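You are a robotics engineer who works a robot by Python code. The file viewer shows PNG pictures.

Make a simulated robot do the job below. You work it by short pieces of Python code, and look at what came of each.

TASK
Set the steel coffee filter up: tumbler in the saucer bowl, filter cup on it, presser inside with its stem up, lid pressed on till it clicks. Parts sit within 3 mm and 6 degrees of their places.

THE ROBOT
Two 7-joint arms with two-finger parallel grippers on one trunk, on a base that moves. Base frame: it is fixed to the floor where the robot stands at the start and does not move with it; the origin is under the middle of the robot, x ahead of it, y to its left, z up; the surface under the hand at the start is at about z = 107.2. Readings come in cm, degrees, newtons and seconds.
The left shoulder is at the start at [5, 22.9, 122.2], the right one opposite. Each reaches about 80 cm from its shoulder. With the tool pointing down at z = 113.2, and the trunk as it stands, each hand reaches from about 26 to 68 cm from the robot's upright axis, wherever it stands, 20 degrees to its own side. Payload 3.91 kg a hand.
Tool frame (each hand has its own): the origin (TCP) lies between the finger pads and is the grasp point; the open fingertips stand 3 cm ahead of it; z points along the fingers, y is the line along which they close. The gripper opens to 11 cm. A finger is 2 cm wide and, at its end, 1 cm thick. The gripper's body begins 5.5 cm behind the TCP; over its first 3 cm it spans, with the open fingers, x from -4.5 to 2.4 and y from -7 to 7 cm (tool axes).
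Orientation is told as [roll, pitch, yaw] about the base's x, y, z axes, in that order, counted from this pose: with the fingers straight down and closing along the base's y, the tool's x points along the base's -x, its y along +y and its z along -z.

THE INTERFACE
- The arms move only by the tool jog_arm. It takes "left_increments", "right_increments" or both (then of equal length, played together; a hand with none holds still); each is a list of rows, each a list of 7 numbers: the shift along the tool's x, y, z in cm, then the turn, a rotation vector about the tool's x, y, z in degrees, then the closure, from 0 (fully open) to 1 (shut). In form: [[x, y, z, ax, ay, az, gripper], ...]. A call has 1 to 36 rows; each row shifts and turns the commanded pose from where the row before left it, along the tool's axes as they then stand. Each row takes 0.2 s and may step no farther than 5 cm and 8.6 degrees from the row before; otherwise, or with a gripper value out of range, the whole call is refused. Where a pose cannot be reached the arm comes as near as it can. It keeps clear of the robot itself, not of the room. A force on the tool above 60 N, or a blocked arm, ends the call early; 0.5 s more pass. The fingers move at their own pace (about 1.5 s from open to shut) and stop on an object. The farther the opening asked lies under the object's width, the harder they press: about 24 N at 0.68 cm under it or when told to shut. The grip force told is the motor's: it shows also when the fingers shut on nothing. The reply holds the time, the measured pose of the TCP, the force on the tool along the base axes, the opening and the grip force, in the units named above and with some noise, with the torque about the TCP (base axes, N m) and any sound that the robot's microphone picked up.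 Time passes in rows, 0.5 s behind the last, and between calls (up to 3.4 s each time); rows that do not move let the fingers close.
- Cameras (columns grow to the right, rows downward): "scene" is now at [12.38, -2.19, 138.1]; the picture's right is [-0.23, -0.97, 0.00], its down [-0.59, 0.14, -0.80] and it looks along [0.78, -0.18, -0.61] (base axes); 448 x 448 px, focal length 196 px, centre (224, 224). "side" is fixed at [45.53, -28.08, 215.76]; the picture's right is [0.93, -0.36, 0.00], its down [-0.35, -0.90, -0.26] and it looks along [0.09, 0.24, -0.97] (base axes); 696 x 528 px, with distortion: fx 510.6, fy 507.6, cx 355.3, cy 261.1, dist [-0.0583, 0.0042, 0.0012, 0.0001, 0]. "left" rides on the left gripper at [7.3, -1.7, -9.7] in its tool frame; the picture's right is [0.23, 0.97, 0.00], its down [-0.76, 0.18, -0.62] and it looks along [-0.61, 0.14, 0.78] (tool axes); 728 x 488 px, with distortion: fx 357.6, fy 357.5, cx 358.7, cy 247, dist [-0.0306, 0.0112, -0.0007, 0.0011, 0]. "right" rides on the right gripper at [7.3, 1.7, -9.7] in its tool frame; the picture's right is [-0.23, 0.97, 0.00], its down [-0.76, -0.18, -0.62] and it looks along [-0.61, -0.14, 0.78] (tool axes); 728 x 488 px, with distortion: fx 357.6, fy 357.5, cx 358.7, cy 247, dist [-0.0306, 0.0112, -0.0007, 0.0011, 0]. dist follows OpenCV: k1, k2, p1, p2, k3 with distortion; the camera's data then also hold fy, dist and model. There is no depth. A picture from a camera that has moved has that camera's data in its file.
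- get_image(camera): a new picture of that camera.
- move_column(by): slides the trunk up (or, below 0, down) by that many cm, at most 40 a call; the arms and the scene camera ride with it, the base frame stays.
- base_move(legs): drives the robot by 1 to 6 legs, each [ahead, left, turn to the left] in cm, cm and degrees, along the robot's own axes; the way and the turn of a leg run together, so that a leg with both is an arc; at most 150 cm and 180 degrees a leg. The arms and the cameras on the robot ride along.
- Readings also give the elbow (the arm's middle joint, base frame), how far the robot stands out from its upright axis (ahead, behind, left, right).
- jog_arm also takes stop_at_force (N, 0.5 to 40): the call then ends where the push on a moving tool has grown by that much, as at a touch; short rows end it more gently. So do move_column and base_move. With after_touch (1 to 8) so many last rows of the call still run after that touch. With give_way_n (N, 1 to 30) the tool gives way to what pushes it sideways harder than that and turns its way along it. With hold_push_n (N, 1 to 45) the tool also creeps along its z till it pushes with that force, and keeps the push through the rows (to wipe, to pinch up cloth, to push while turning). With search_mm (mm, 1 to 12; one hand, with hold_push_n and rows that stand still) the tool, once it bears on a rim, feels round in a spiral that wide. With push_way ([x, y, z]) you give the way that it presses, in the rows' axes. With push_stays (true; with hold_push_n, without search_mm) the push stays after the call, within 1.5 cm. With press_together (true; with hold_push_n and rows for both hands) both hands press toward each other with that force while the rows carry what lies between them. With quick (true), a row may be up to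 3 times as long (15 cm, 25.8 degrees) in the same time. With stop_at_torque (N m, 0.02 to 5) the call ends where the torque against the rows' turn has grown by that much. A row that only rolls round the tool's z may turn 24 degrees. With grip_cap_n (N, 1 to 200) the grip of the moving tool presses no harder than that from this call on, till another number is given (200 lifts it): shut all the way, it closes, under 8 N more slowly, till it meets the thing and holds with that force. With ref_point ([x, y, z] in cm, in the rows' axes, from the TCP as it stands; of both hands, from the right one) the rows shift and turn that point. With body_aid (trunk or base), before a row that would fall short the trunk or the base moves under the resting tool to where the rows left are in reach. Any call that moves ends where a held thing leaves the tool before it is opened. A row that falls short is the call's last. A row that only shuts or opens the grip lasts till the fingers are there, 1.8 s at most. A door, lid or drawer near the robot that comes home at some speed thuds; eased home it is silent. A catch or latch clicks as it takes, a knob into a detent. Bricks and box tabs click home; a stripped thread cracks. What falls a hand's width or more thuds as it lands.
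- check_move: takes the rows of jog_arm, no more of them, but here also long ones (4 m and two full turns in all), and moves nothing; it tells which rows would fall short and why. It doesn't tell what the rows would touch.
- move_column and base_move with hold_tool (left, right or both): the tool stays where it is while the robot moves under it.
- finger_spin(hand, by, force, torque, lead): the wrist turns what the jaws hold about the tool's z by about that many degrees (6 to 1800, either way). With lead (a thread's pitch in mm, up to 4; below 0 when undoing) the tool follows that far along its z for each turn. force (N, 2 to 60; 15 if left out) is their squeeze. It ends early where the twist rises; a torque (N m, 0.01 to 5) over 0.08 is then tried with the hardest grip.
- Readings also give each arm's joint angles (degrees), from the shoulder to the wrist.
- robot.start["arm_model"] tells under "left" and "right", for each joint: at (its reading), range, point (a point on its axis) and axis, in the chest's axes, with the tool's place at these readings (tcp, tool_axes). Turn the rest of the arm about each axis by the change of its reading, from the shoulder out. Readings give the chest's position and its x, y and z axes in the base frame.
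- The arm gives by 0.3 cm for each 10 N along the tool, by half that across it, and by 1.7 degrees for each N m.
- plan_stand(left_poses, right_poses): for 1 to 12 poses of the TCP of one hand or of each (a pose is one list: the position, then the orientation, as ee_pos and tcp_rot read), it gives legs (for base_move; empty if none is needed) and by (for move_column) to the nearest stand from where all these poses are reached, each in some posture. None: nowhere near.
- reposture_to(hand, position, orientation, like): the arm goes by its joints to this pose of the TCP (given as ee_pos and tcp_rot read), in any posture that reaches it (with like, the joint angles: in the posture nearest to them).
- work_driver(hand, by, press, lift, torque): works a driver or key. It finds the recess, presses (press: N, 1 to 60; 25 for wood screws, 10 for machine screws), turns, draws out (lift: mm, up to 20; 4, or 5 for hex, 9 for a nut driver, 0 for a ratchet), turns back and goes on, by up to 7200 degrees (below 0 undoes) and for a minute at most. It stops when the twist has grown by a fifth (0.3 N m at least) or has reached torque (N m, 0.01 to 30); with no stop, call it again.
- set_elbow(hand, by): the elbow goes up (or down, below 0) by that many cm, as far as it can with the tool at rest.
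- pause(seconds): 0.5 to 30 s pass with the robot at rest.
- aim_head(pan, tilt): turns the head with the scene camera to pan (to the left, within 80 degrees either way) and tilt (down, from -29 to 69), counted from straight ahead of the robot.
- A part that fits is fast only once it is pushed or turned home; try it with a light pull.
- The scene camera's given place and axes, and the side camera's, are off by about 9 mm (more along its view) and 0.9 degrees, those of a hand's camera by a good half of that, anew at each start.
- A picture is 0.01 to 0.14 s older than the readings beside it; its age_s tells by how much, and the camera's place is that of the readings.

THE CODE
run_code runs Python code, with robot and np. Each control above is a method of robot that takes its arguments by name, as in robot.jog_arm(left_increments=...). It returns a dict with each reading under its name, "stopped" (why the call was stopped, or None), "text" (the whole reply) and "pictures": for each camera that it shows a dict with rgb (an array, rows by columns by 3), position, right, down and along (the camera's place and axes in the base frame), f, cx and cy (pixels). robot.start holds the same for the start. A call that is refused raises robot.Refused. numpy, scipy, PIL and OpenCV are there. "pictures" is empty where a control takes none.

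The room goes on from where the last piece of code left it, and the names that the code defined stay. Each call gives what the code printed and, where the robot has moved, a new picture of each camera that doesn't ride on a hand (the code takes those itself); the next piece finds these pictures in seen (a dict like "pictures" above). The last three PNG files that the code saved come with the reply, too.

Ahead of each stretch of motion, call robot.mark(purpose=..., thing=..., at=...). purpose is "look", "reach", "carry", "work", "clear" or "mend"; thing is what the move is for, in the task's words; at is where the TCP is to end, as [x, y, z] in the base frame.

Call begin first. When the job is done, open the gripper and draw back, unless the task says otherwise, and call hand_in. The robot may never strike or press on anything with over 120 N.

Request:
begin()

```text
The code runs in /workdir/runs/start0.
time: 0.0
left_ee_pos: [34.88, 4.5, 138.07]
left_tcp_rot: [0.1, 0.0, -0.1]
left_force: [0.2, -0.2, 0.1]
left_moment: [-0.02, 0.01, -0.02]
left_finger_gap: 11.01
left_grasp_force: 0.1
left_joint angles: [133.1, 16.6, -80.8, 79.3, 130.4, -115.2, 75.7]
left_elbow: [27.01, 29.68, 142.86]
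right_ee_pos: [33.25, -25.04, 129.64]
right_tcp_rot: [0.1, 0.0, -0.1]
right_force: [-0.1, -0.3, 0.1]
right_moment: [-0.02, 0.0, -0.02]
right_finger_gap: 11.01
right_grasp_force: 0.1
right_joint angles: [-11.2, 133.4, 43.4, 108.8, 139.0, -96.5, 43.3]
right_elbow: [10.61, -44.38, 143.67]
trunk travel left (down, up): [-44.2, 6.1]
robot x, y, heading: [-0.09, -0.02, 0.3]
stands out: [39.4, 29.5, 36.4, 51.9]
chest position: [0.0, -0.01, 122.2]
chest axes: [[1.0, 0.0, 0.0], [0.0, 1.0, 0.0], [0.0, 0.0, 1.0]]
head pan, tilt: [-13.1, 37.2]
at 0 s; pictures: scene, side
```

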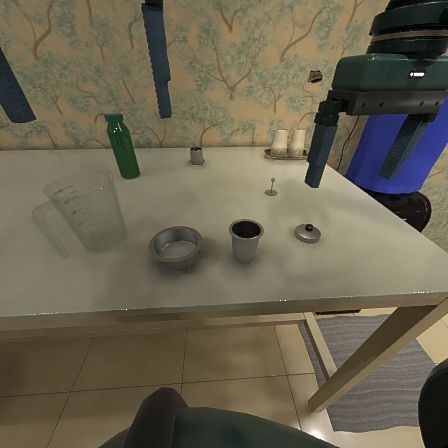

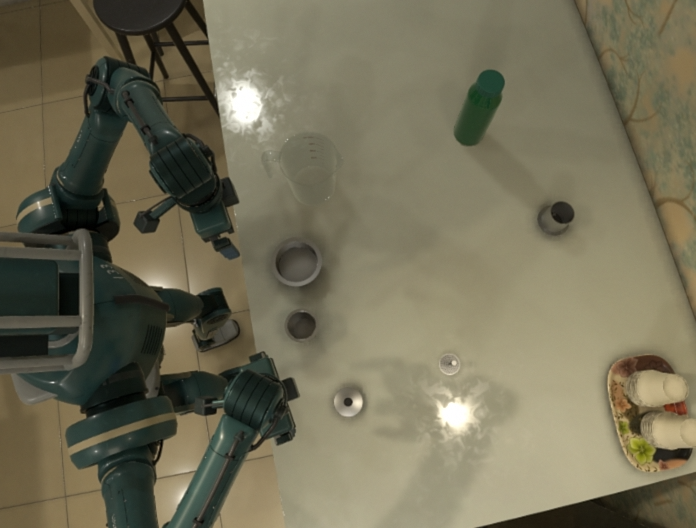

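```python
import numpy as np, cv2
from PIL import Image
print(robot.start.keys())
for k,v in robot.start['pictures'].items():
    print(k, {a:(b if a!='rgb' else b.shape) for a,b in v.items()})
print(robot.start['arm_model'])
def save(a,name,box=None,s=1):
    im=Image.fromarray(a)
    if box: im=im.crop(box)
    if s!=1: im=im.resize((int(im.width*s),int(im.height*s)),Image.BICUBIC)
    im.save(name)
P0=robot.start['pictures']
save(P0['scene']['rgb'],'sc.png',(120,120,350,290),5)
r=robot.get_image(camera='left'); print(r.keys()); L0=r['pictures']['left']
r=robot.get_image(camera='right'); R0=r['pictures']['right']
print({a:(b if a!='rgb' else b.shape) for a,b in R0.items()})
save(L0['rgb'],'l.png',s=1.5);save(R0['rgb'],'r.png',s=1.5)
```

```text
dict_keys(['stopped', 'text', 'time', 'left_ee_pos', 'left_tcp_rot', 'left_force', 'left_moment', 'left_finger_gap', 'left_grasp_force', 'left_joint angles', 'left_elbow', 'right_ee_pos', 'right_tcp_rot', 'right_force', 'right_moment', 'right_finger_gap', 'right_grasp_force', 'right_joint angles', 'right_elbow', 'trunk travel left (down, up)', 'robot x, y, heading', 'stands out', 'chest position', 'chest axes', 'head pan, tilt', 'pictures', 'arm_model'])
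scene {'position': array([ 12.38,  -2.19, 138.1 ]), 'right': array([-0.2263, -0.9741,  0.    ]), 'down': array([-0.5894,  0.137 , -0.7961]), 'along': array([ 0.7755, -0.1802, -0.6051]), 'f': 196.4, 'cx': 224.0, 'cy': 224.0, 'age_s': 0.119, 'rgb': (448, 448, 3)}
right {'position': array([ 26.03, -23.37, 139.55]), 'right': array([0.2295, 0.9733, 0.0011]), 'down': array([ 0.7602, -0.1799,  0.6243]), 'along': array([ 0.6077, -0.1424, -0.7812]), 'f': 357.6, 'cx': 358.7, 'cy': 247.0, 'fy': 357.5, 'dist': array([-0.0306,  0.0112, -0.0007,  0.0011,  0.    ]), 'model': 'radial', 'age_s': 0.105, 'rgb': (488, 728, 3)}
left {'position': array([ 27.51,   2.75, 147.83]), 'right': array([-2.278e-01,  9.737e-01, -6.000e-04]), 'down': array([0.7616, 0.1785, 0.623 ]), 'along': array([ 0.6067,  0.1415, -0.7822]), 'f': 357.6, 'cx': 358.7, 'cy': 247.0, 'fy': 357.5, 'dist': array([-0.0306,  0.0112, -0.0007,  0.0011,  0.    ]), 'model': 'radial', 'age_s': 0.123, 'rgb': (488, 728, 3)}
side {'position': array([ 45.53, -28.08, 215.76]), 'right': array([ 0.9314, -0.364 ,  0.    ]), 'down': array([-0.3515, -0.8995, -0.2594]), 'along': array([ 0.0944,  0.2416, -0.9658]), 'f': 510.6, 'cx': 355.3, 'cy': 261.1, 'fy': 507.6, 'dist': array([-0.0583,  0.0042,  0.0012,  0.0001,  0.    ]), 'model': 'radial', 'age_s': 0.109, 'rgb': (528, 696, 3)}
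{'left': {'at': [133.14, 16.58, -80.82, 79.32, 130.42, -115.17, 75.66], 'range': [[-66.0, 170.0], [-23.0, 147.0], [-147.0, 147.0], [2.0, 144.0], [-164.0, 164.0], [-115.0, 115.0], [-172.0, 172.0]], 'point': [[5.0, 16.46, 0.0], [5.0, 22.9, 0.0], [11.5, 25.55, 6.09], [26.87, 29.86, 20.93], [30.37, 22.35, 26.19], [34.95, 4.46, 34.86], [34.94, 4.46, 29.36]], 'axis': [[0.0, -1.0, 0.0], [-0.6838, 0.0, 0.7297], [-0.6994, -0.2854, -0.6553], [0.7082, -0.1529, -0.6892], [-0.2245, 0.8768, -0.4252], [-0.9688, -0.2479, 0.0003], [0.0003, 0.0, 1.0]], 'slides': [False, False, False, False, False, False, False], 'tcp': [34.94, 4.46, 15.86], 'tool_axes': [[-1.0, -0.0002, 0.0003], [-0.0002, 1.0, 0.0], [-0.0003, 0.0, -1.0]]}, 'right': {'at': [-11.16, 133.35, 43.36, 108.82, 139.0, -96.45, 43.33], 'range': [[-66.0, 170.0], [-23.0, 147.0], [-147.0, 147.0], [2.0, 144.0], [-164.0, 164.0], [-115.0, 115.0], [-172.0, 172.0]], 'point': [[5.0, -16.46, 0.0], [5.0, -22.9, 0.0], [6.24, -29.66, 6.26], [10.74, -44.5, 21.58], [18.46, -39.04, 24.16], [33.22, -25.15, 26.47], [33.23, -25.15, 20.97]], 'axis': [[0.0, -1.0, 0.0], [-0.9811, 0.0, 0.1935], [0.1328, -0.7272, 0.6735], [-0.5713, 0.4991, 0.6515], [0.7238, 0.6807, 0.1132], [0.6851, -0.7285, 0.0004], [0.0009, 0.0003, -1.0]], 'slides': [False, False, False, False, False, False, False], 'tcp': [33.24, -25.14, 7.47], 'tool_axes': [[-1.0, 0.0016, -0.0009], [0.0016, 1.0, 0.0003], [0.0009, 0.0003, -1.0]]}}
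dict_keys(['stopped', 'text', 'taken', 'pictures'])
{'position': array([ 26.03, -23.37, 139.55]), 'right': array([0.2295, 0.9733, 0.0011]), 'down': array([ 0.7602, -0.1799,  0.6243]), 'along': array([ 0.6077, -0.1424, -0.7812]), 'f': 357.6, 'cx': 358.7, 'cy': 247.0, 'fy': 357.5, 'dist': array([-0.0306,  0.0112, -0.0007,  0.0011,  0.    ]), 'model': 'radial', 'age_s': 0.105, 'rgb': (488, 728, 3)}
at 0 s; pictures: sc.png, l.png, r.png
```

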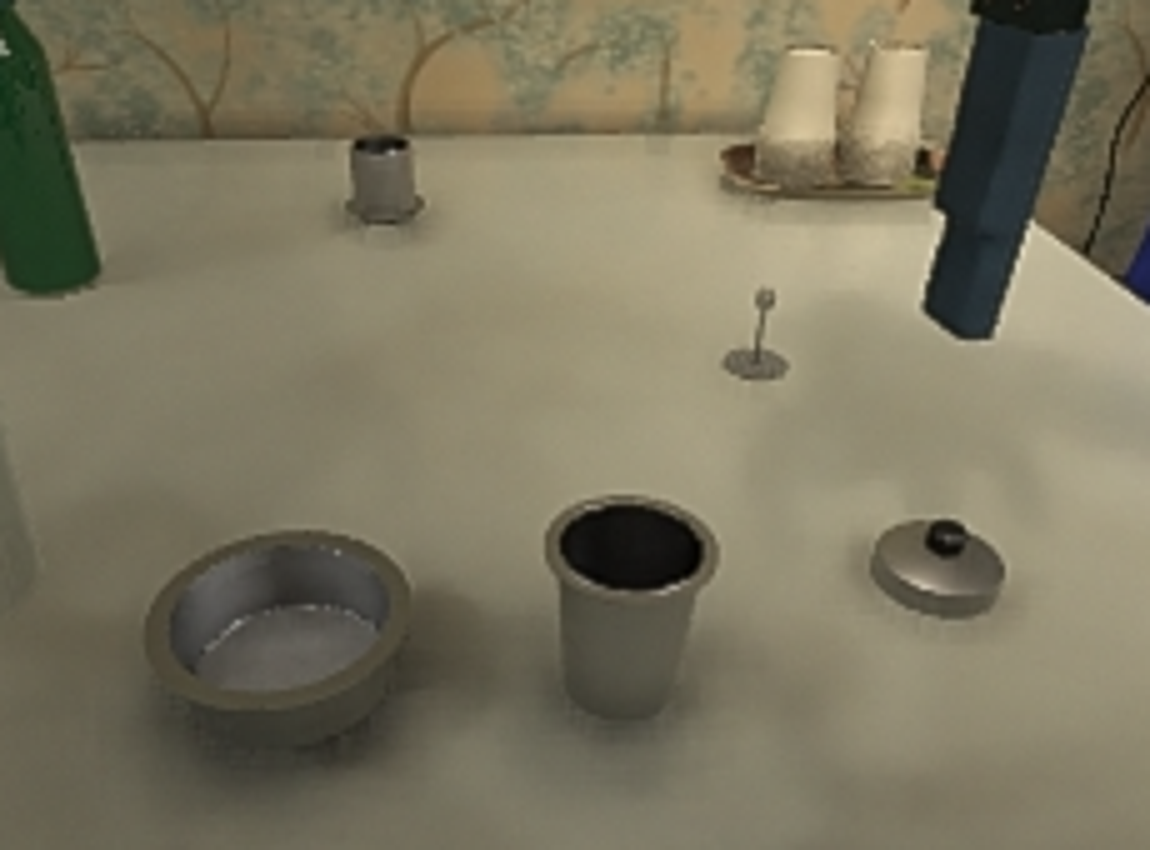

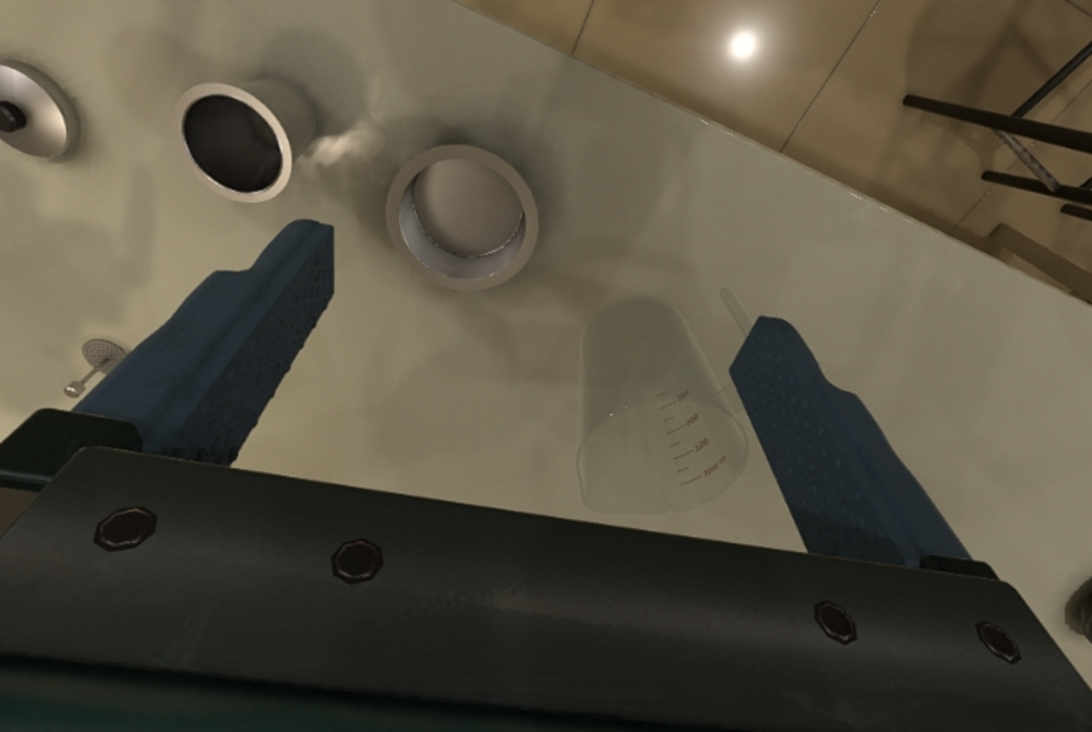

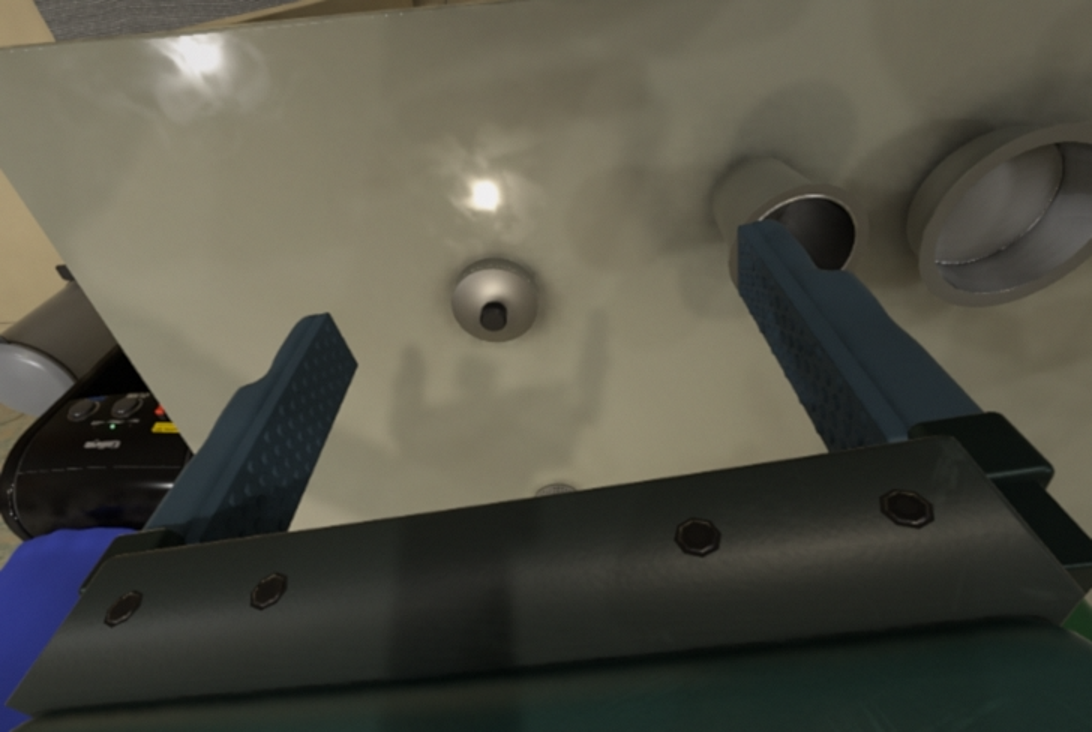

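```python
from scipy.spatial.transform import Rotation as Rot
from scipy.optimize import least_squares
def K_of(c):
    return np.array([[c['f'],0,c['cx']],[0,c.get('fy',c['f']),c['cy']],[0,0,1.]]), np.array(c.get('dist',np.zeros(5)),float)
def Rm(c): 
    M=np.array([c['right'],c['down'],c['along']],float)
    u,s,vt=np.linalg.svd(M); return u@vt
def proj(c,P):
    P=np.atleast_2d(np.array(P,float)); K,d=K_of(c)
    q=(P-np.array(c['position']))@Rm(c).T
    uv,_=cv2.projectPoints(q,np.zeros(3),np.zeros(3),K,d)
    return uv[:,0,:]
def ray(c,uv):
    K,d=K_of(c); uv=np.atleast_2d(np.array(uv,float))
    n=cv2.undistortPoints(uv.reshape(-1,1,2),K,d)[:,0,:]
    v=np.c_[n,np.ones(len(n))]@Rm(c)
    return v/np.linalg.norm(v,axis=1)[:,None]
def onz(c,uv,z):
    v=ray(c,uv); p=np.array(c['position'],float)
    return p+v*((z-p[2])/v[:,2])[:,None]
def tri(obs):
    A=np.zeros((3,3));b=np.zeros(3)
    for c,uv in obs:
        v=ray(c,uv)[0];M=np.eye(3)-np.outer(v,v);A+=M;b+=M@np.array(c['position'])
    X=np.linalg.solve(A,b)
    return X,[np.round(proj(c,X)[0]-uv,1) for c,uv in obs]
def grab(cam,n=6):
    ims=[robot.get_image(camera=cam)['pictures'][cam] for _ in range(n)]
    c=dict(ims[-1]); c['rgb']=np.clip(np.mean([i['rgb'].astype(float) for i in ims],0),0,255).round().astype(np.uint8)
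    for k in ['position','right','down','along']: c[k]=np.mean([i[k] for i in ims],0)
    return c
from PIL import ImageDraw
def zoom(c,box,s,name=None,curves=(),gamma=1.0,grid=True):
    a=c['rgb'].astype(float)/255
    a=(a**gamma*255).astype(np.uint8)
    im=Image.fromarray(a).crop(box).resize((int((box[2]-box[0])*s),int((box[3]-box[1])*s)),Image.BICUBIC)
    d=ImageDraw.Draw(im)
    T=lambda u,v:((u-box[0]+.5)*s,(v-box[1]+.5)*s)
    if grid:
        st=10 if s>=4 else 20 if s>=2 else 50
        for u in range((box[0]//st+1)*st,box[2],st):
            x,_=T(u,0); d.line([(x,0),(x,6)],fill='yellow'); d.text((x+2,6),str(u),fill='yellow')
        for v in range((box[1]//st+1)*st,box[3],st):
            _,y=T(0,v); d.line([(0,y),(6,y)],fill='yellow'); d.text((8,y-5),str(v),fill='yellow')
    for cv,col in curves:
        for u,v in cv:
            x,y=T(u,v); d.ellipse([x-.8,y-.8,x+.8,y+.8],fill=col)
    if name: im.save(name)
    return im
S0=grab('scene',8);D0=grab('side',8);L0=grab('left',8);R0=grab('right',8)
zoom(D0,(260,225,400,430),5,'a.png');
def hcat(ims,name):
    W=sum(i.width for i in ims);H=max(i.height for i in ims)
    o=Image.new('RGB',(W,H));x=0
    for i in ims:o.paste(i,(x,0));x+=i.width
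    o.save(name)
hcat([zoom(D0,(525,190,590,250),10),zoom(D0,(425,340,475,390),10)],'b.png')
hcat([zoom(S0,(180,138,215,173),16),zoom(S0,(254,168,289,203),16)],'c.png')
```

```text
at 0 s; pictures: a.png, b.png, c.png
```

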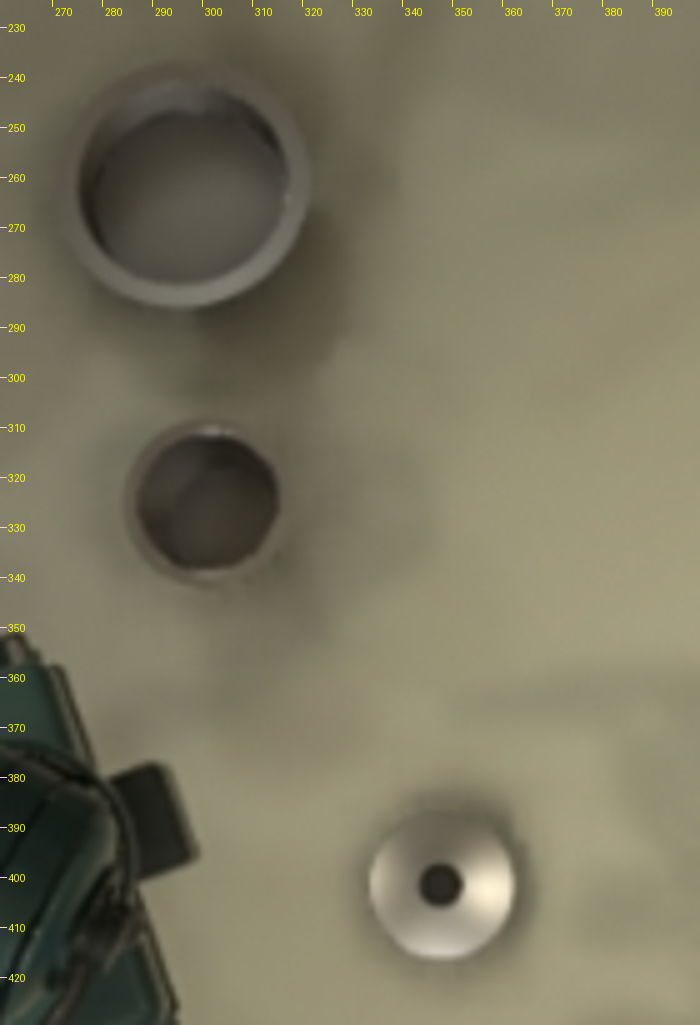

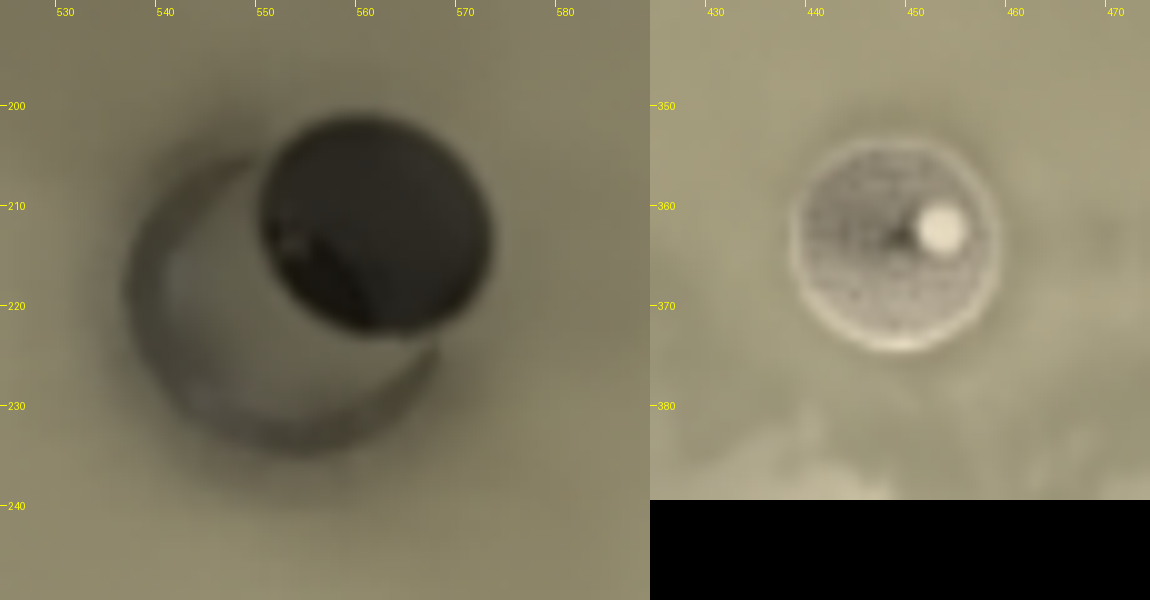

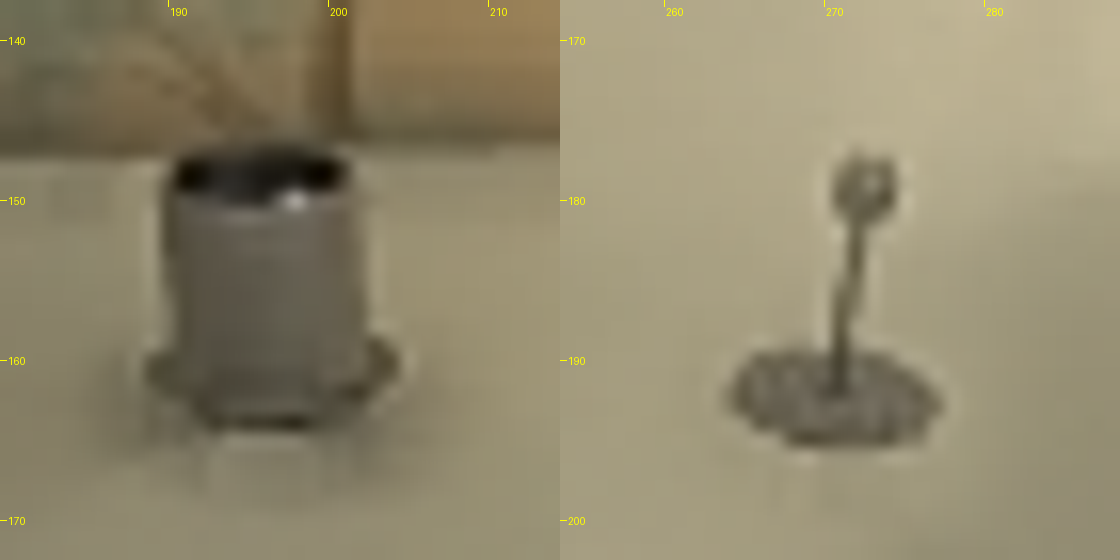

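```python
print('cup top',tri([(D0,(562,212)),(S0,(195.6,148.5))]))
print('cup flange',tri([(D0,(553.5,219.5)),(S0,(196.4,160.5))]))
print('pr base',tri([(D0,(449,363.7)),(S0,(270.7,192.3))]))
print('pr top',tri([(D0,(453.6,362.3)),(S0,(272.7,178))]))
print('lid knob',tri([(D0,(347.6,401.4)),(S0,(309,226))]))
print('tumb',tri([(D0,(301,325)),(S0,(246,229))]))
print('bowl',tri([(D0,(296,261.5)),(S0,(175.3,243))]))
zoom(L0,(100,30,380,210),4,'a.png',gamma=.8)
zoom(R0,(460,60,728,230),4,'b.png',gamma=.8)
hcat([zoom(R0,(290,160,370,240),7,gamma=.8),zoom(L0,(0,30,70,115),7,gamma=.8),zoom(L0,(30,210,100,280),7,gamma=.8)],'c.png')
```

```text
cup top (array([101.09036512,  -9.19057969, 112.75391293]), [array([0.8, 4.1]), array([-2.1, -0.6])])
cup flange (array([101.28460413,  -9.09474361, 107.42531117]), [array([0.7, 4. ]), array([-2. , -0.5])])
pr base (array([ 65.83614827, -29.63954324, 107.23268669]), [array([-0.5,  4. ]), array([-2.5, -0.6])])
pr top (array([ 65.88874964, -29.63473864, 112.23567007]), [array([-0.5,  3.9]), array([-2.4, -0.5])])
lid knob (array([ 43.30438338, -28.86548916, 110.28747599]), [array([-1.3,  3.5]), array([-3.3, -0.9])])
tumb (array([ 40.17100442, -12.03384858, 114.91945011]), [array([-0.5,  4.6]), array([-4.7, -1.2])])
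bowl (array([ 43.85535985,   1.72666221, 110.76958943]), [array([0.9, 4.3]), array([-4.7, -0.7])])
at 0 s; pictures: a.png, b.png, c.png
```

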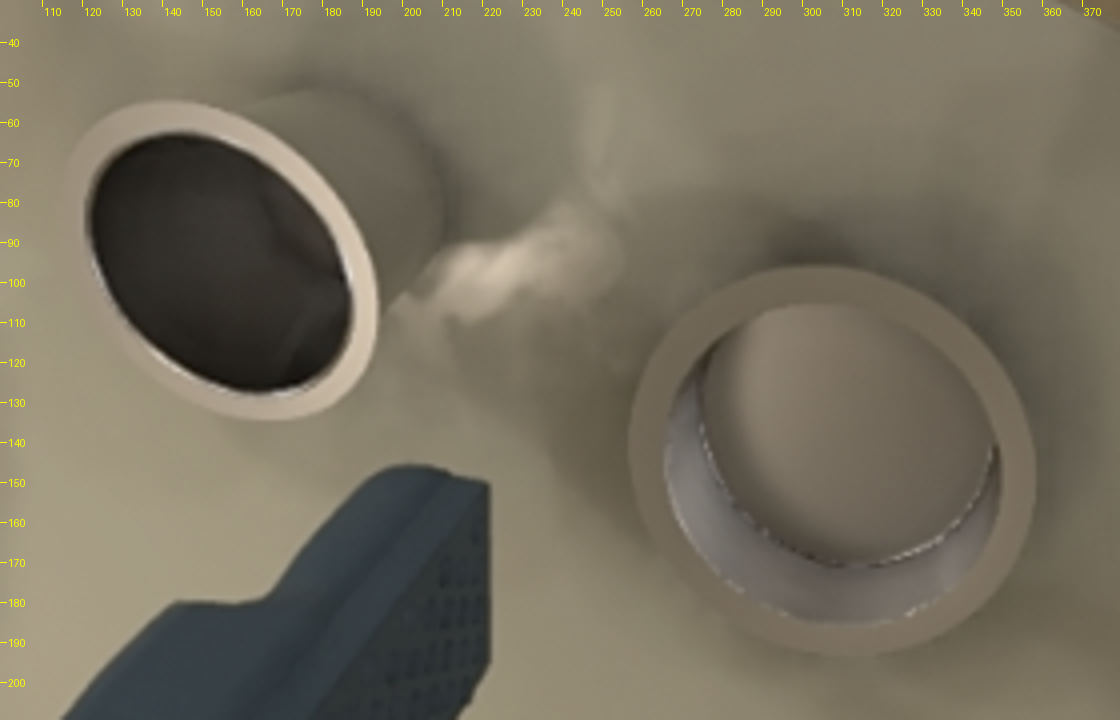

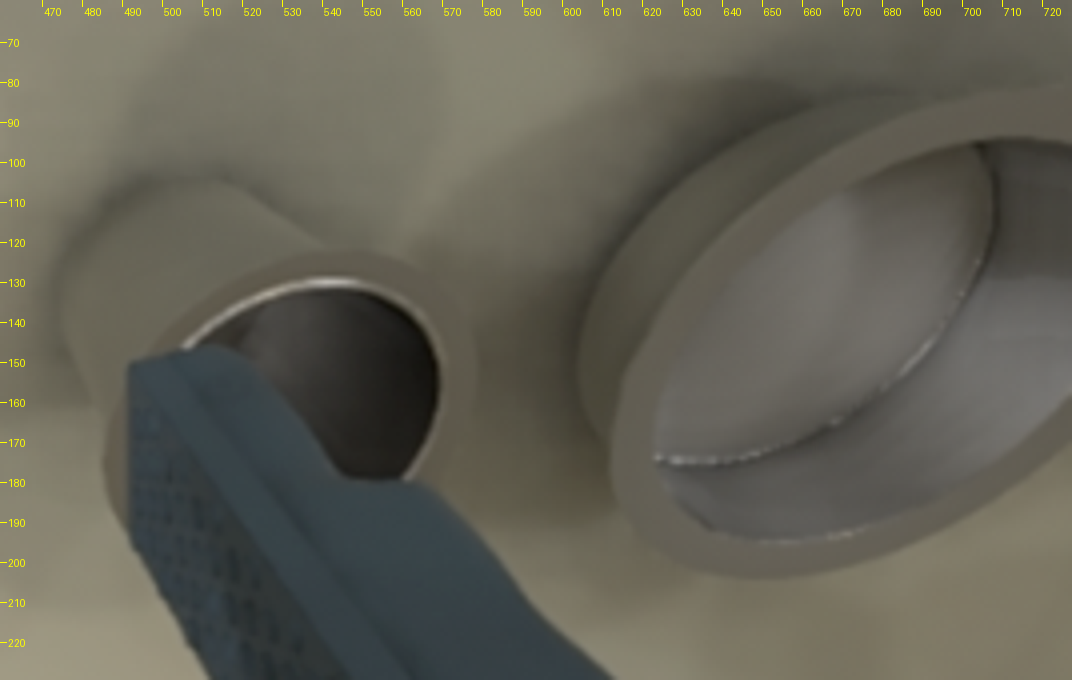

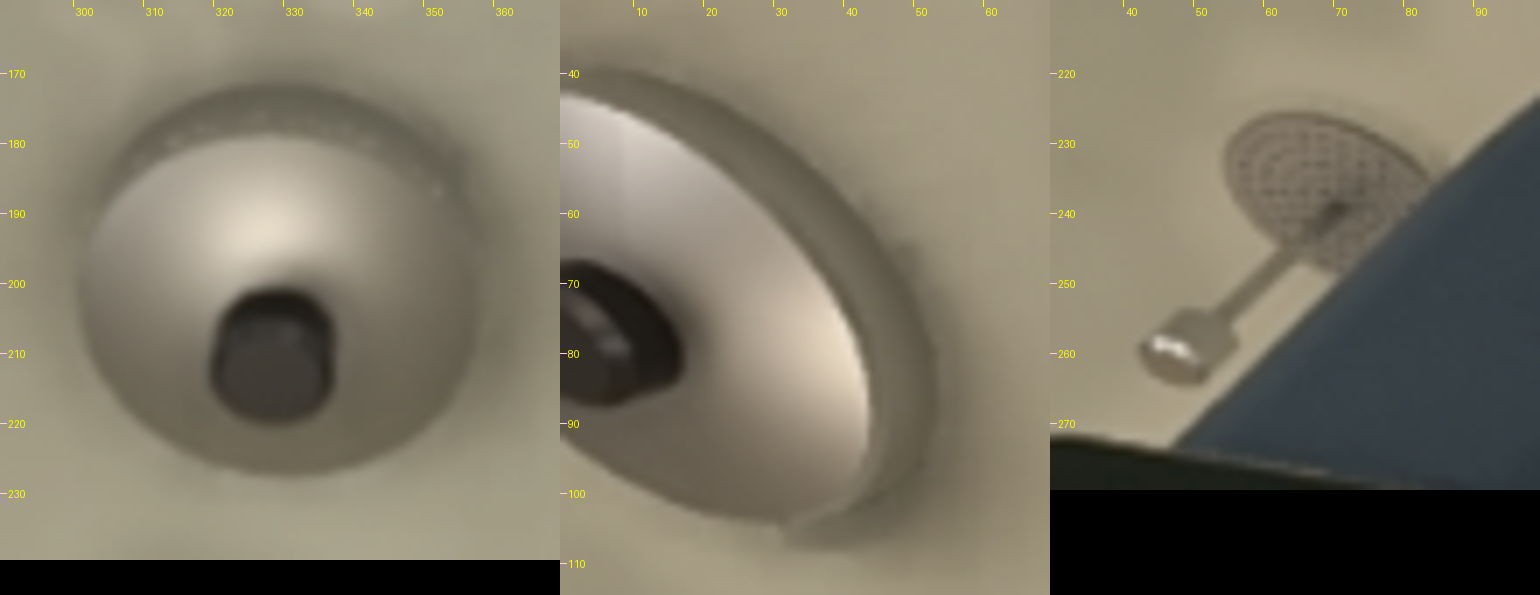

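```python
print(onz(D0,[(205,0),(225,150),(258,352),(285,527),(555,527),(660,500),(580,10),(690,290)],107.2))
print(onz(S0,[(0,315),(224,303),(447,291),(447,258),(330,168),(0,150),(250,147)],107.2))
print('leg foot',onz(S0,[(315,410)],0))
print('jug',tri([(D0,(313,180)),(S0,(104,241))]), tri([(D0,(307,160)),(S0,(78,182))]))
print('bottle',tri([(D0,(490,82)),(S0,(114,115))]))
for o in ([0,0,0],[0,-30,0],[0,-45,0],[0,-60,0],[0,-80,0]):
    try:
        r=robot.plan_stand(right_poses=[[101,-9,111.5]+o]); print(o,r['text'])
    except Exception as e: print(e)
zoom(D0,(0,0,348,528),2.4,'a.png',gamma=.7)
zoom(S0,(0,0,448,448),2.4,'b.png',gamma=.7)
```

```text
[[ 45.40763695  79.90479194 107.2       ]
 [ 37.46877876  35.67903558 107.2       ]
 [ 29.78009336 -12.03524718 107.2       ]
 [ 23.60198158 -46.37343959 107.2       ]
 [ 72.95511401 -66.05434491 107.2       ]
 [ 95.08013829 -69.85661449 107.2       ]
 [135.99035386  41.57330125 107.2       ]
 [123.0655209  -34.19446745 107.2       ]]
[[ 36.50787711  29.35219007 107.2       ]
 [ 30.35859814  -6.36688533 107.2       ]
 [ 23.56783668 -45.87324711 107.2       ]
 [ 29.70115301 -54.69565366 107.2       ]
 [ 79.50468325 -63.06707679 107.2       ]
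 [139.54487508  86.8422441  107.2       ]
 [115.37918225 -40.45578581 107.2       ]]
leg foot [[ 23.80313016 -53.1765857    0.        ]]
jug (array([ 54.41954672,  19.96113433, 105.65794436]), [array([2.8, 5.3]), array([-6.6, -0.4])]) (array([ 53.52766512,  18.23119738, 121.57106161]), [array([1.8, 2.6]), array([-4. , -0.6])])
bottle (array([ 92.69420665,  17.69162631, 127.82421359]), [array([2.3, 4.7]), array([-3.6, -1.2])])
[0, 0, 0] legs: None
by: None
[0, -30, 0] legs: None
by: None
[0, -45, 0] legs: [[7.5, 0.0, 0.0], [0.0, 0.0, 60.0]]
by: 0.0
[0, -60, 0] legs: [[7.5, 0.0, 0.0], [0.0, 0.0, 60.0]]
by: 0.0
[0, -80, 0] legs: [[15.0, 7.5, 0.0], [0.0, 0.0, 90.0]]
by: -10.0
at 0 s; pictures: scene, side, a.png, b.png
```

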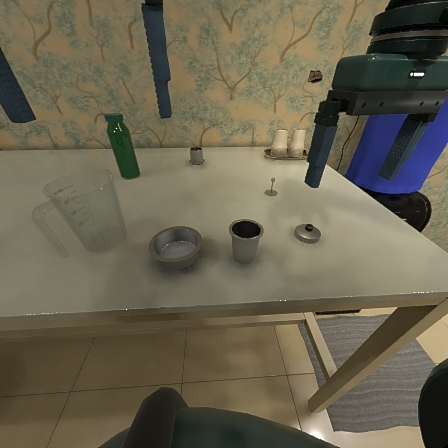

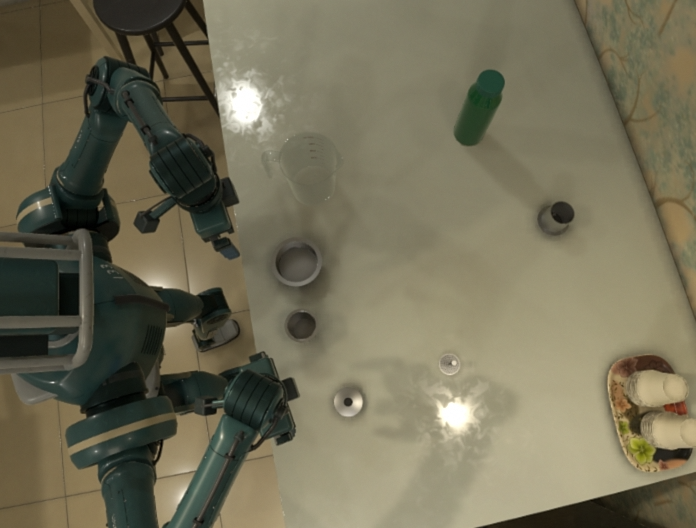

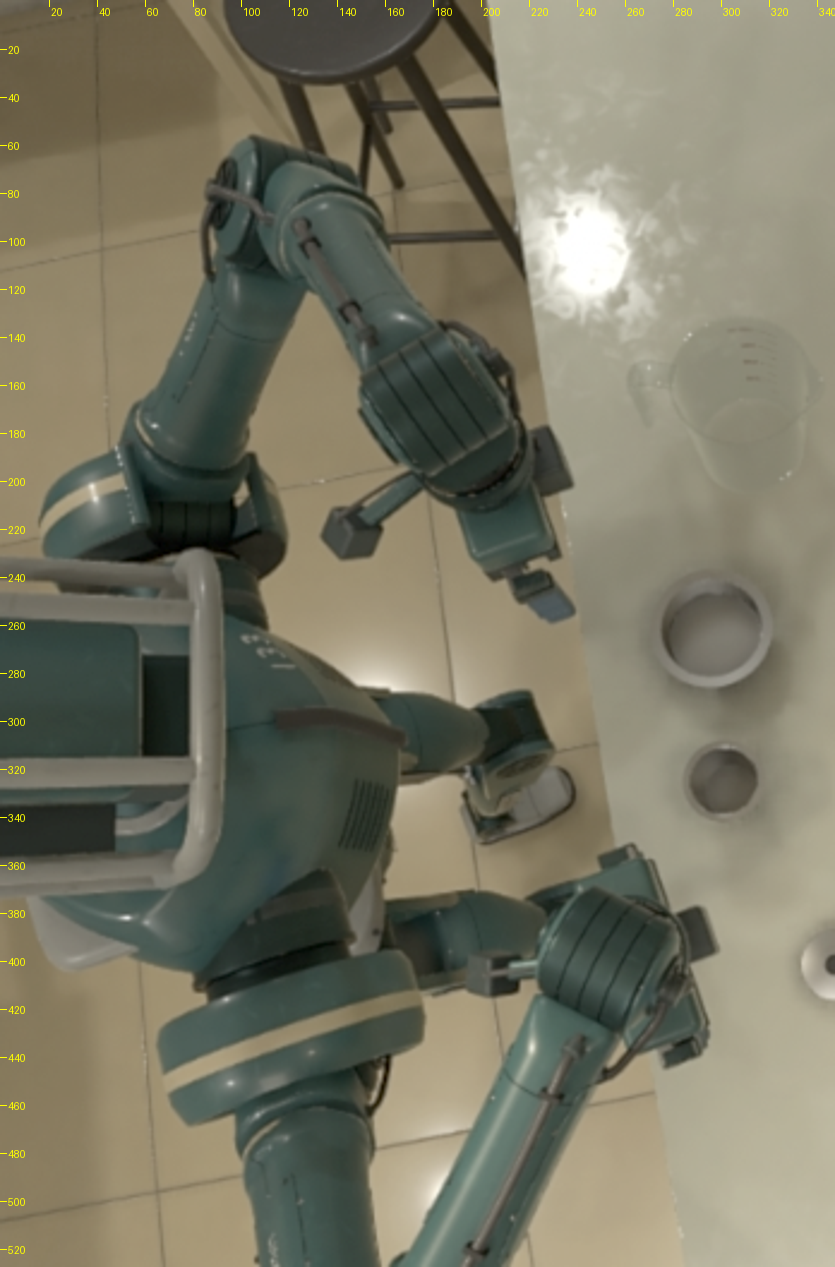

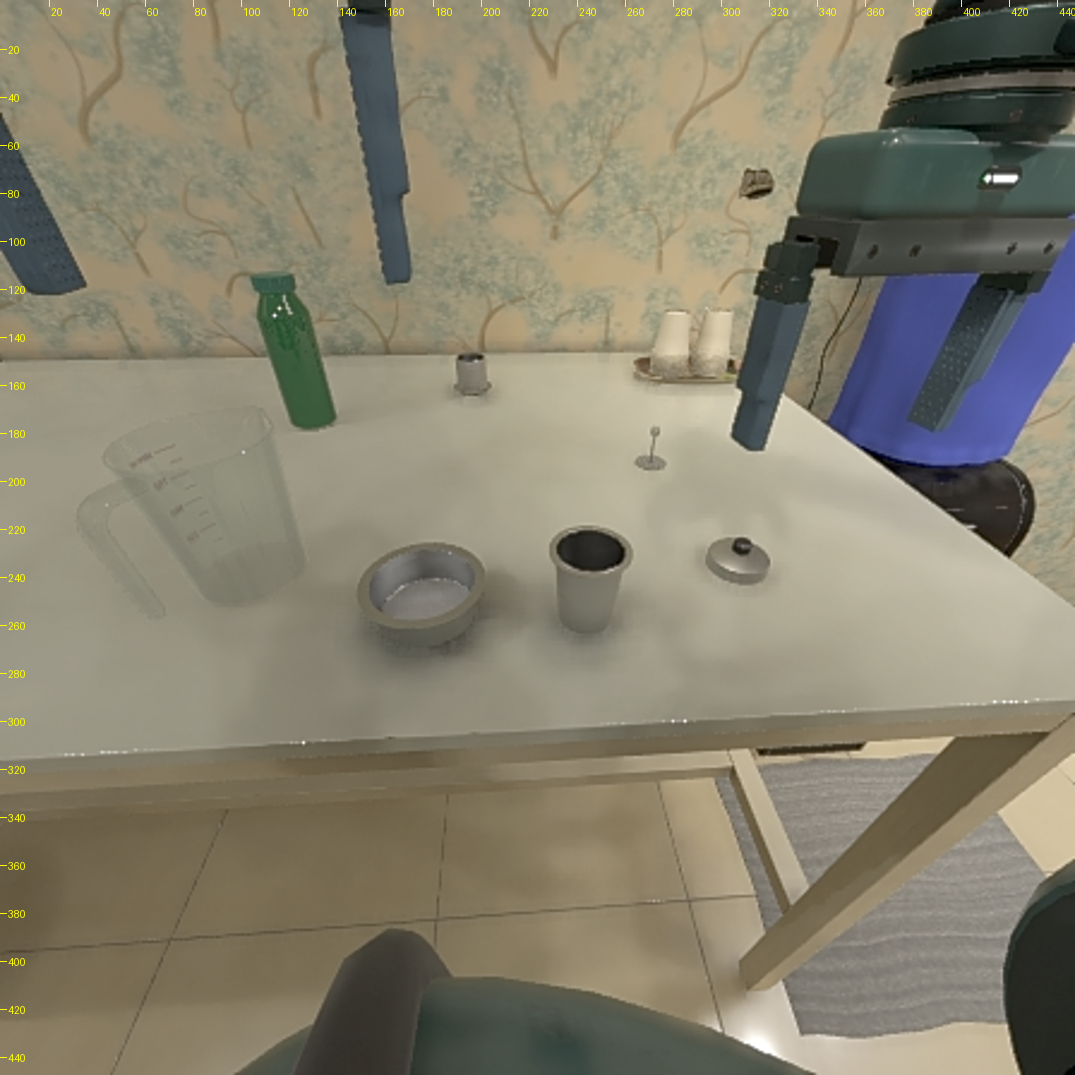

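```python
R_DOWN=np.diag([-1.,1,-1])
def Rt(rpy): return Rot.from_euler('xyz',rpy,degrees=True).as_matrix()@R_DOWN
def rpy_of(R): return Rot.from_matrix(R@R_DOWN.T).as_euler('xyz',degrees=True)
st=robot.start
for h,c in (('left',L0),('right',R0)):
    m=st['arm_model'][h]
    R=np.array(m['tool_axes']).T; p=np.array(m['tcp'])+[0,0,122.2]
    print(h,R.T@(c['position']-p), Rm(c)@R)
    pts=np.array([[x,y,z] for x in(-1,1) for y in(-5.5,5.5) for z in np.arange(-5,3.1,.5)])
    uv=proj(c,pts@R.T+p)
    hcat([zoom(c,(70,130,260,370),3.6,curves=[(uv,'red')],gamma=.6),zoom(c,(470,130,660,370),3.6,curves=[(uv,'red')],gamma=.6)],h+'.png')
print([robot.get_image(camera='left')['pictures']['left']['position'] for i in range(3)])
print(robot.get_image(camera='left')['text'])
```

```text
left [ 7.433273 -1.708514 -9.767771] [[ 2.27596269e-01  9.73755402e-01  6.33118684e-04]
 [-7.61429056e-01  1.78374297e-01 -6.23224278e-01]
 [-6.06980939e-01  1.41361480e-01  7.82042958e-01]]
right [ 7.20394   1.761428 -9.885958] [[-2.27921189e-01  9.73680847e-01 -5.87889864e-04]
 [-7.61070247e-01 -1.78529904e-01 -6.23620270e-01]
 [-6.07311601e-01 -1.41687444e-01  7.81727774e-01]]
[array([ 27.51,   2.75, 147.83]), array([ 27.51,   2.75, 147.83]), array([ 27.51,   2.75, 147.83])]
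taken
at 0 s; pictures: left.png, right.png
```

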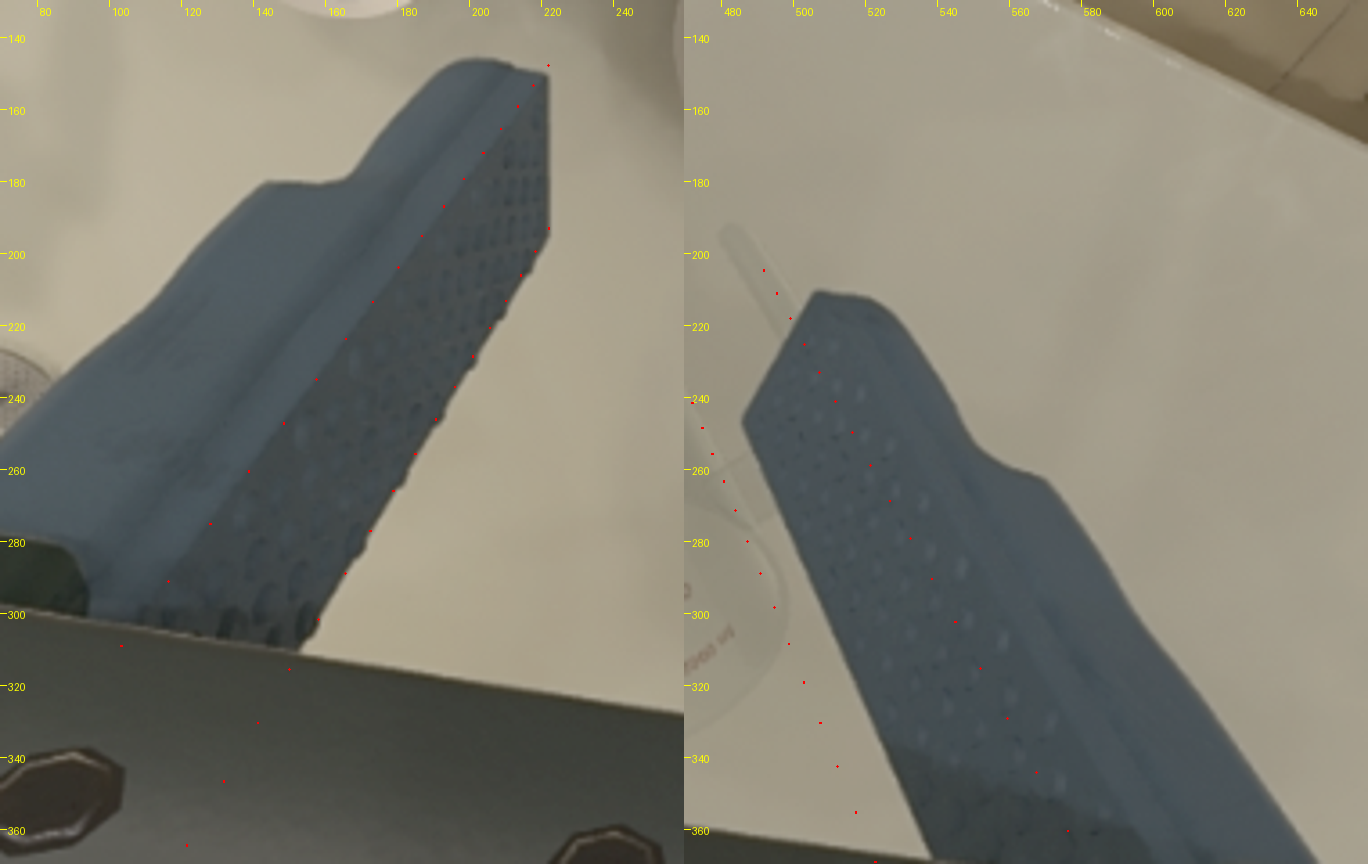

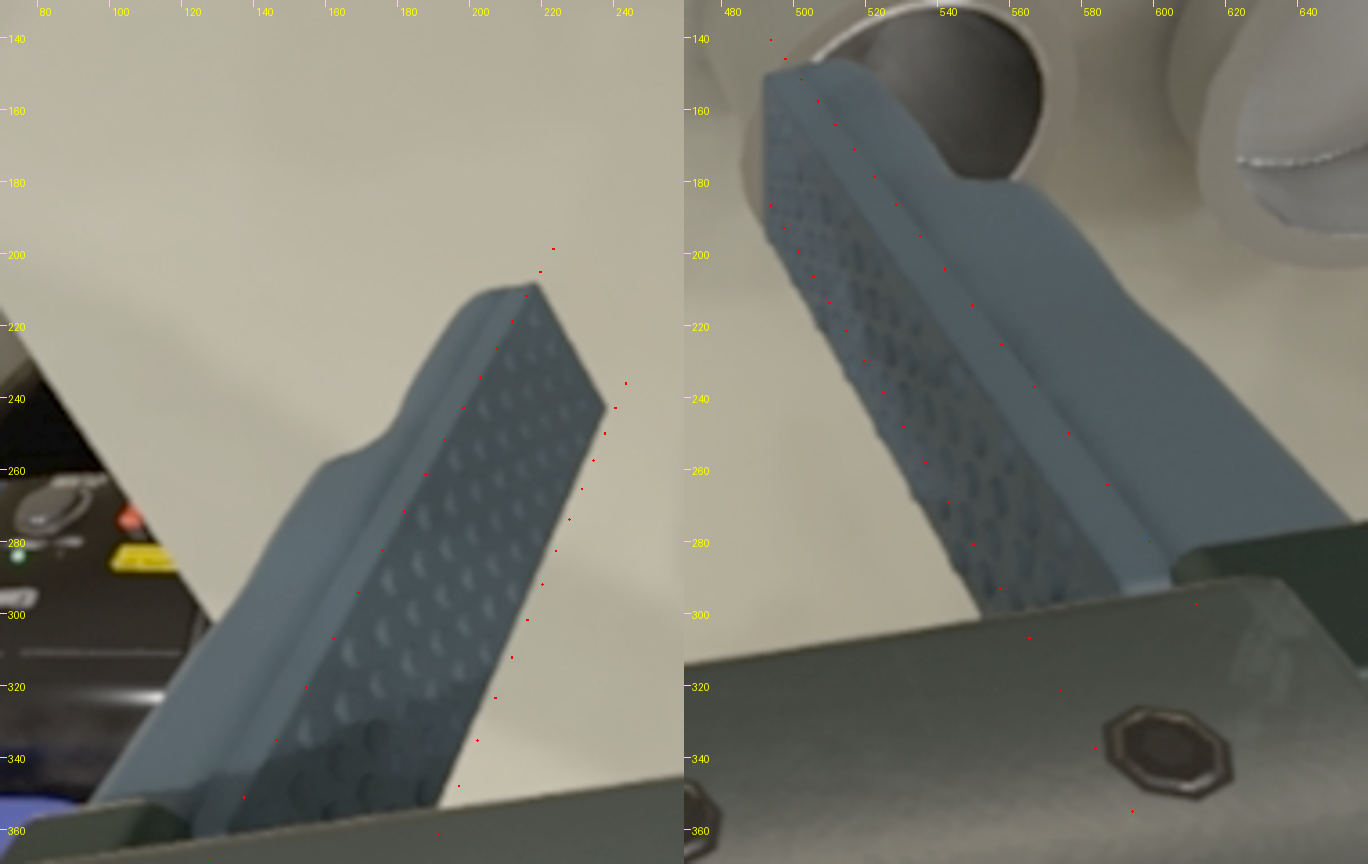

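```python
from scipy.ndimage import map_coordinates, gaussian_filter
def ell_pts(pts,n=90):
    (cx,cy),(a,b),ang=cv2.fitEllipse(np.array(pts,np.float32))
    t=np.linspace(0,2*np.pi,n,endpoint=False);A=np.radians(ang)
    Rr=np.array([[np.cos(A),-np.sin(A)],[np.sin(A),np.cos(A)]])
    return np.c_[a/2*np.cos(t),b/2*np.sin(t)]@Rr.T+[cx,cy]
def normals(uv):
    t=np.roll(uv,-1,0)-np.roll(uv,1,0);n=np.c_[t[:,1],-t[:,0]];n/=np.linalg.norm(n,axis=1)[:,None]
    if np.mean(np.sum(n*(uv-uv.mean(0)),1))<0:n=-n
    return n
def snap(c,uv,w=2.,pol=0,thr=1.5,keep=None,n=None,sig=.6):
    g=gaussian_filter(c['rgb'].astype(float),(sig,sig,0))
    if n is None:n=normals(uv)
    s=np.arange(-w-.5,w+.51,.1);out=[]
    for p,nn in zip(uv,n):
        if keep is not None and not keep(*p):continue
        q=p+s[:,None]*nn
        if q.min()<1 or q[:,0].max()>g.shape[1]-2 or q[:,1].max()>g.shape[0]-2:continue
        x0,y0=int(q[:,0].min())-4,int(q[:,1].min())-4;x0=max(x0,0);y0=max(y0,0)
        sub=g[y0:y0+int(2*w)+12,x0:x0+int(2*w)+12]
        v=np.array([map_coordinates(sub[:,:,k],[q[:,1]-y0,q[:,0]-x0],order=3,mode='nearest') for k in range(3)]).T
        d=v[10:]-v[:-10]
        m=np.linalg.norm(d,axis=1)/3**.5 if pol==0 else pol*d.mean(1)
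        i=m.argmax()
        if 0<i<len(m)-1 and m[i]>thr: out.append(p+s[i+5]*nn)
    return np.array(out).reshape(-1,2)
def esnap(c,pts,**k):
    e=snap(c,ell_pts(pts),**k)
    return e
Z=lambda box,s,pts:[(box[0]+x/s-.5,box[1]+y/s-.5) for x,y in pts]
OBS=[]  # (cam name, picture, circle name, uv, sigma)
bL=(100,30);bR=(460,60)
def add(cam,c,name,uv,sg=.5):
    OBS.append((cam,c,name,np.array(uv),sg));return uv
eL=[add('left',L0,'t_out',esnap(L0,Z(bL,4,[(170,100),(290,148),(377,300),(350,388),(270,420),(150,372),(68,200),(95,128)]),thr=3)),
 add('left',L0,'t_in',esnap(L0,Z(bL,4,[(180,132),(290,185),(353,310),(330,365),(260,392),(160,350),(91,220),(115,158)]),pol=1)),
 add('left',L0,'b_out',esnap(L0,Z(bL,4,[(820,264),(960,315),(1036,470),(980,603),(850,656),(700,595),(628,445),(690,315)]))),
 add('left',L0,'b_in',esnap(L0,Z(bL,4,[(820,303),(930,337),(1001,470),(950,583),(840,624),(730,580),(665,455),(712,343)])))]
kf=lambda u,v: not (u>489 and v>142 and (v>177 or u<548-(180-v)*.7+3))
eR=[add('right',R0,'t_out',esnap(R0,Z(bR,4,[(340,250),(440,285),(477,375),(450,470),(104,465),(125,380),(200,300),(270,262)]),keep=kf,thr=1)),
 add('right',R0,'b_out',esnap(R0,Z(bR,4,[(1050,86),(900,117),(740,225),(640,350),(611,460),(660,555),(760,579),(900,548),(1050,462)]),thr=1)),
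 add('right',R0,'b_in',esnap(R0,Z(bR,4,[(1010,138),(900,160),(760,250),(675,355),(653,440),(700,520),(790,543),(920,508),(1060,405)]),thr=1))]
bD=(260,225)
circ=lambda u,v,r:[(u+r*np.cos(a),v+r*np.sin(a)) for a in np.arange(0,6.28,.5)]
eD=[add('side',D0,'t_in',esnap(D0,Z(bD,5,[(210,434),(279,498),(205,570),(136,502),(258,452),(157,552)]),pol=1)),
 add('side',D0,'b_in',esnap(D0,Z(bD,5,[(185,84),(289,185),(182,285),(78,187),(258,115),(108,255),(258,255)]),pol=1,w=1.5)),
 add('side',D0,'b_out',esnap(D0,Z(bD,5,[(185,60),(311,185),(182,307),(56,187),(275,268),(95,272)]),w=1.5,pol=-1))]
zoom(L0,(100,30,380,210),4,'a.png',[(e,'red') for e in eL],gamma=.8)
zoom(R0,(460,60,728,230),4,'b.png',[(e,'red') for e in eR],gamma=.8)
hcat([zoom(D0,(260,225,340,350),5,None,[(e,'red') for e in eD]),zoom(S0,(140,205,330,280),6)],'c.png')
```

```text
at 0 s; pictures: a.png, b.png, c.png
```

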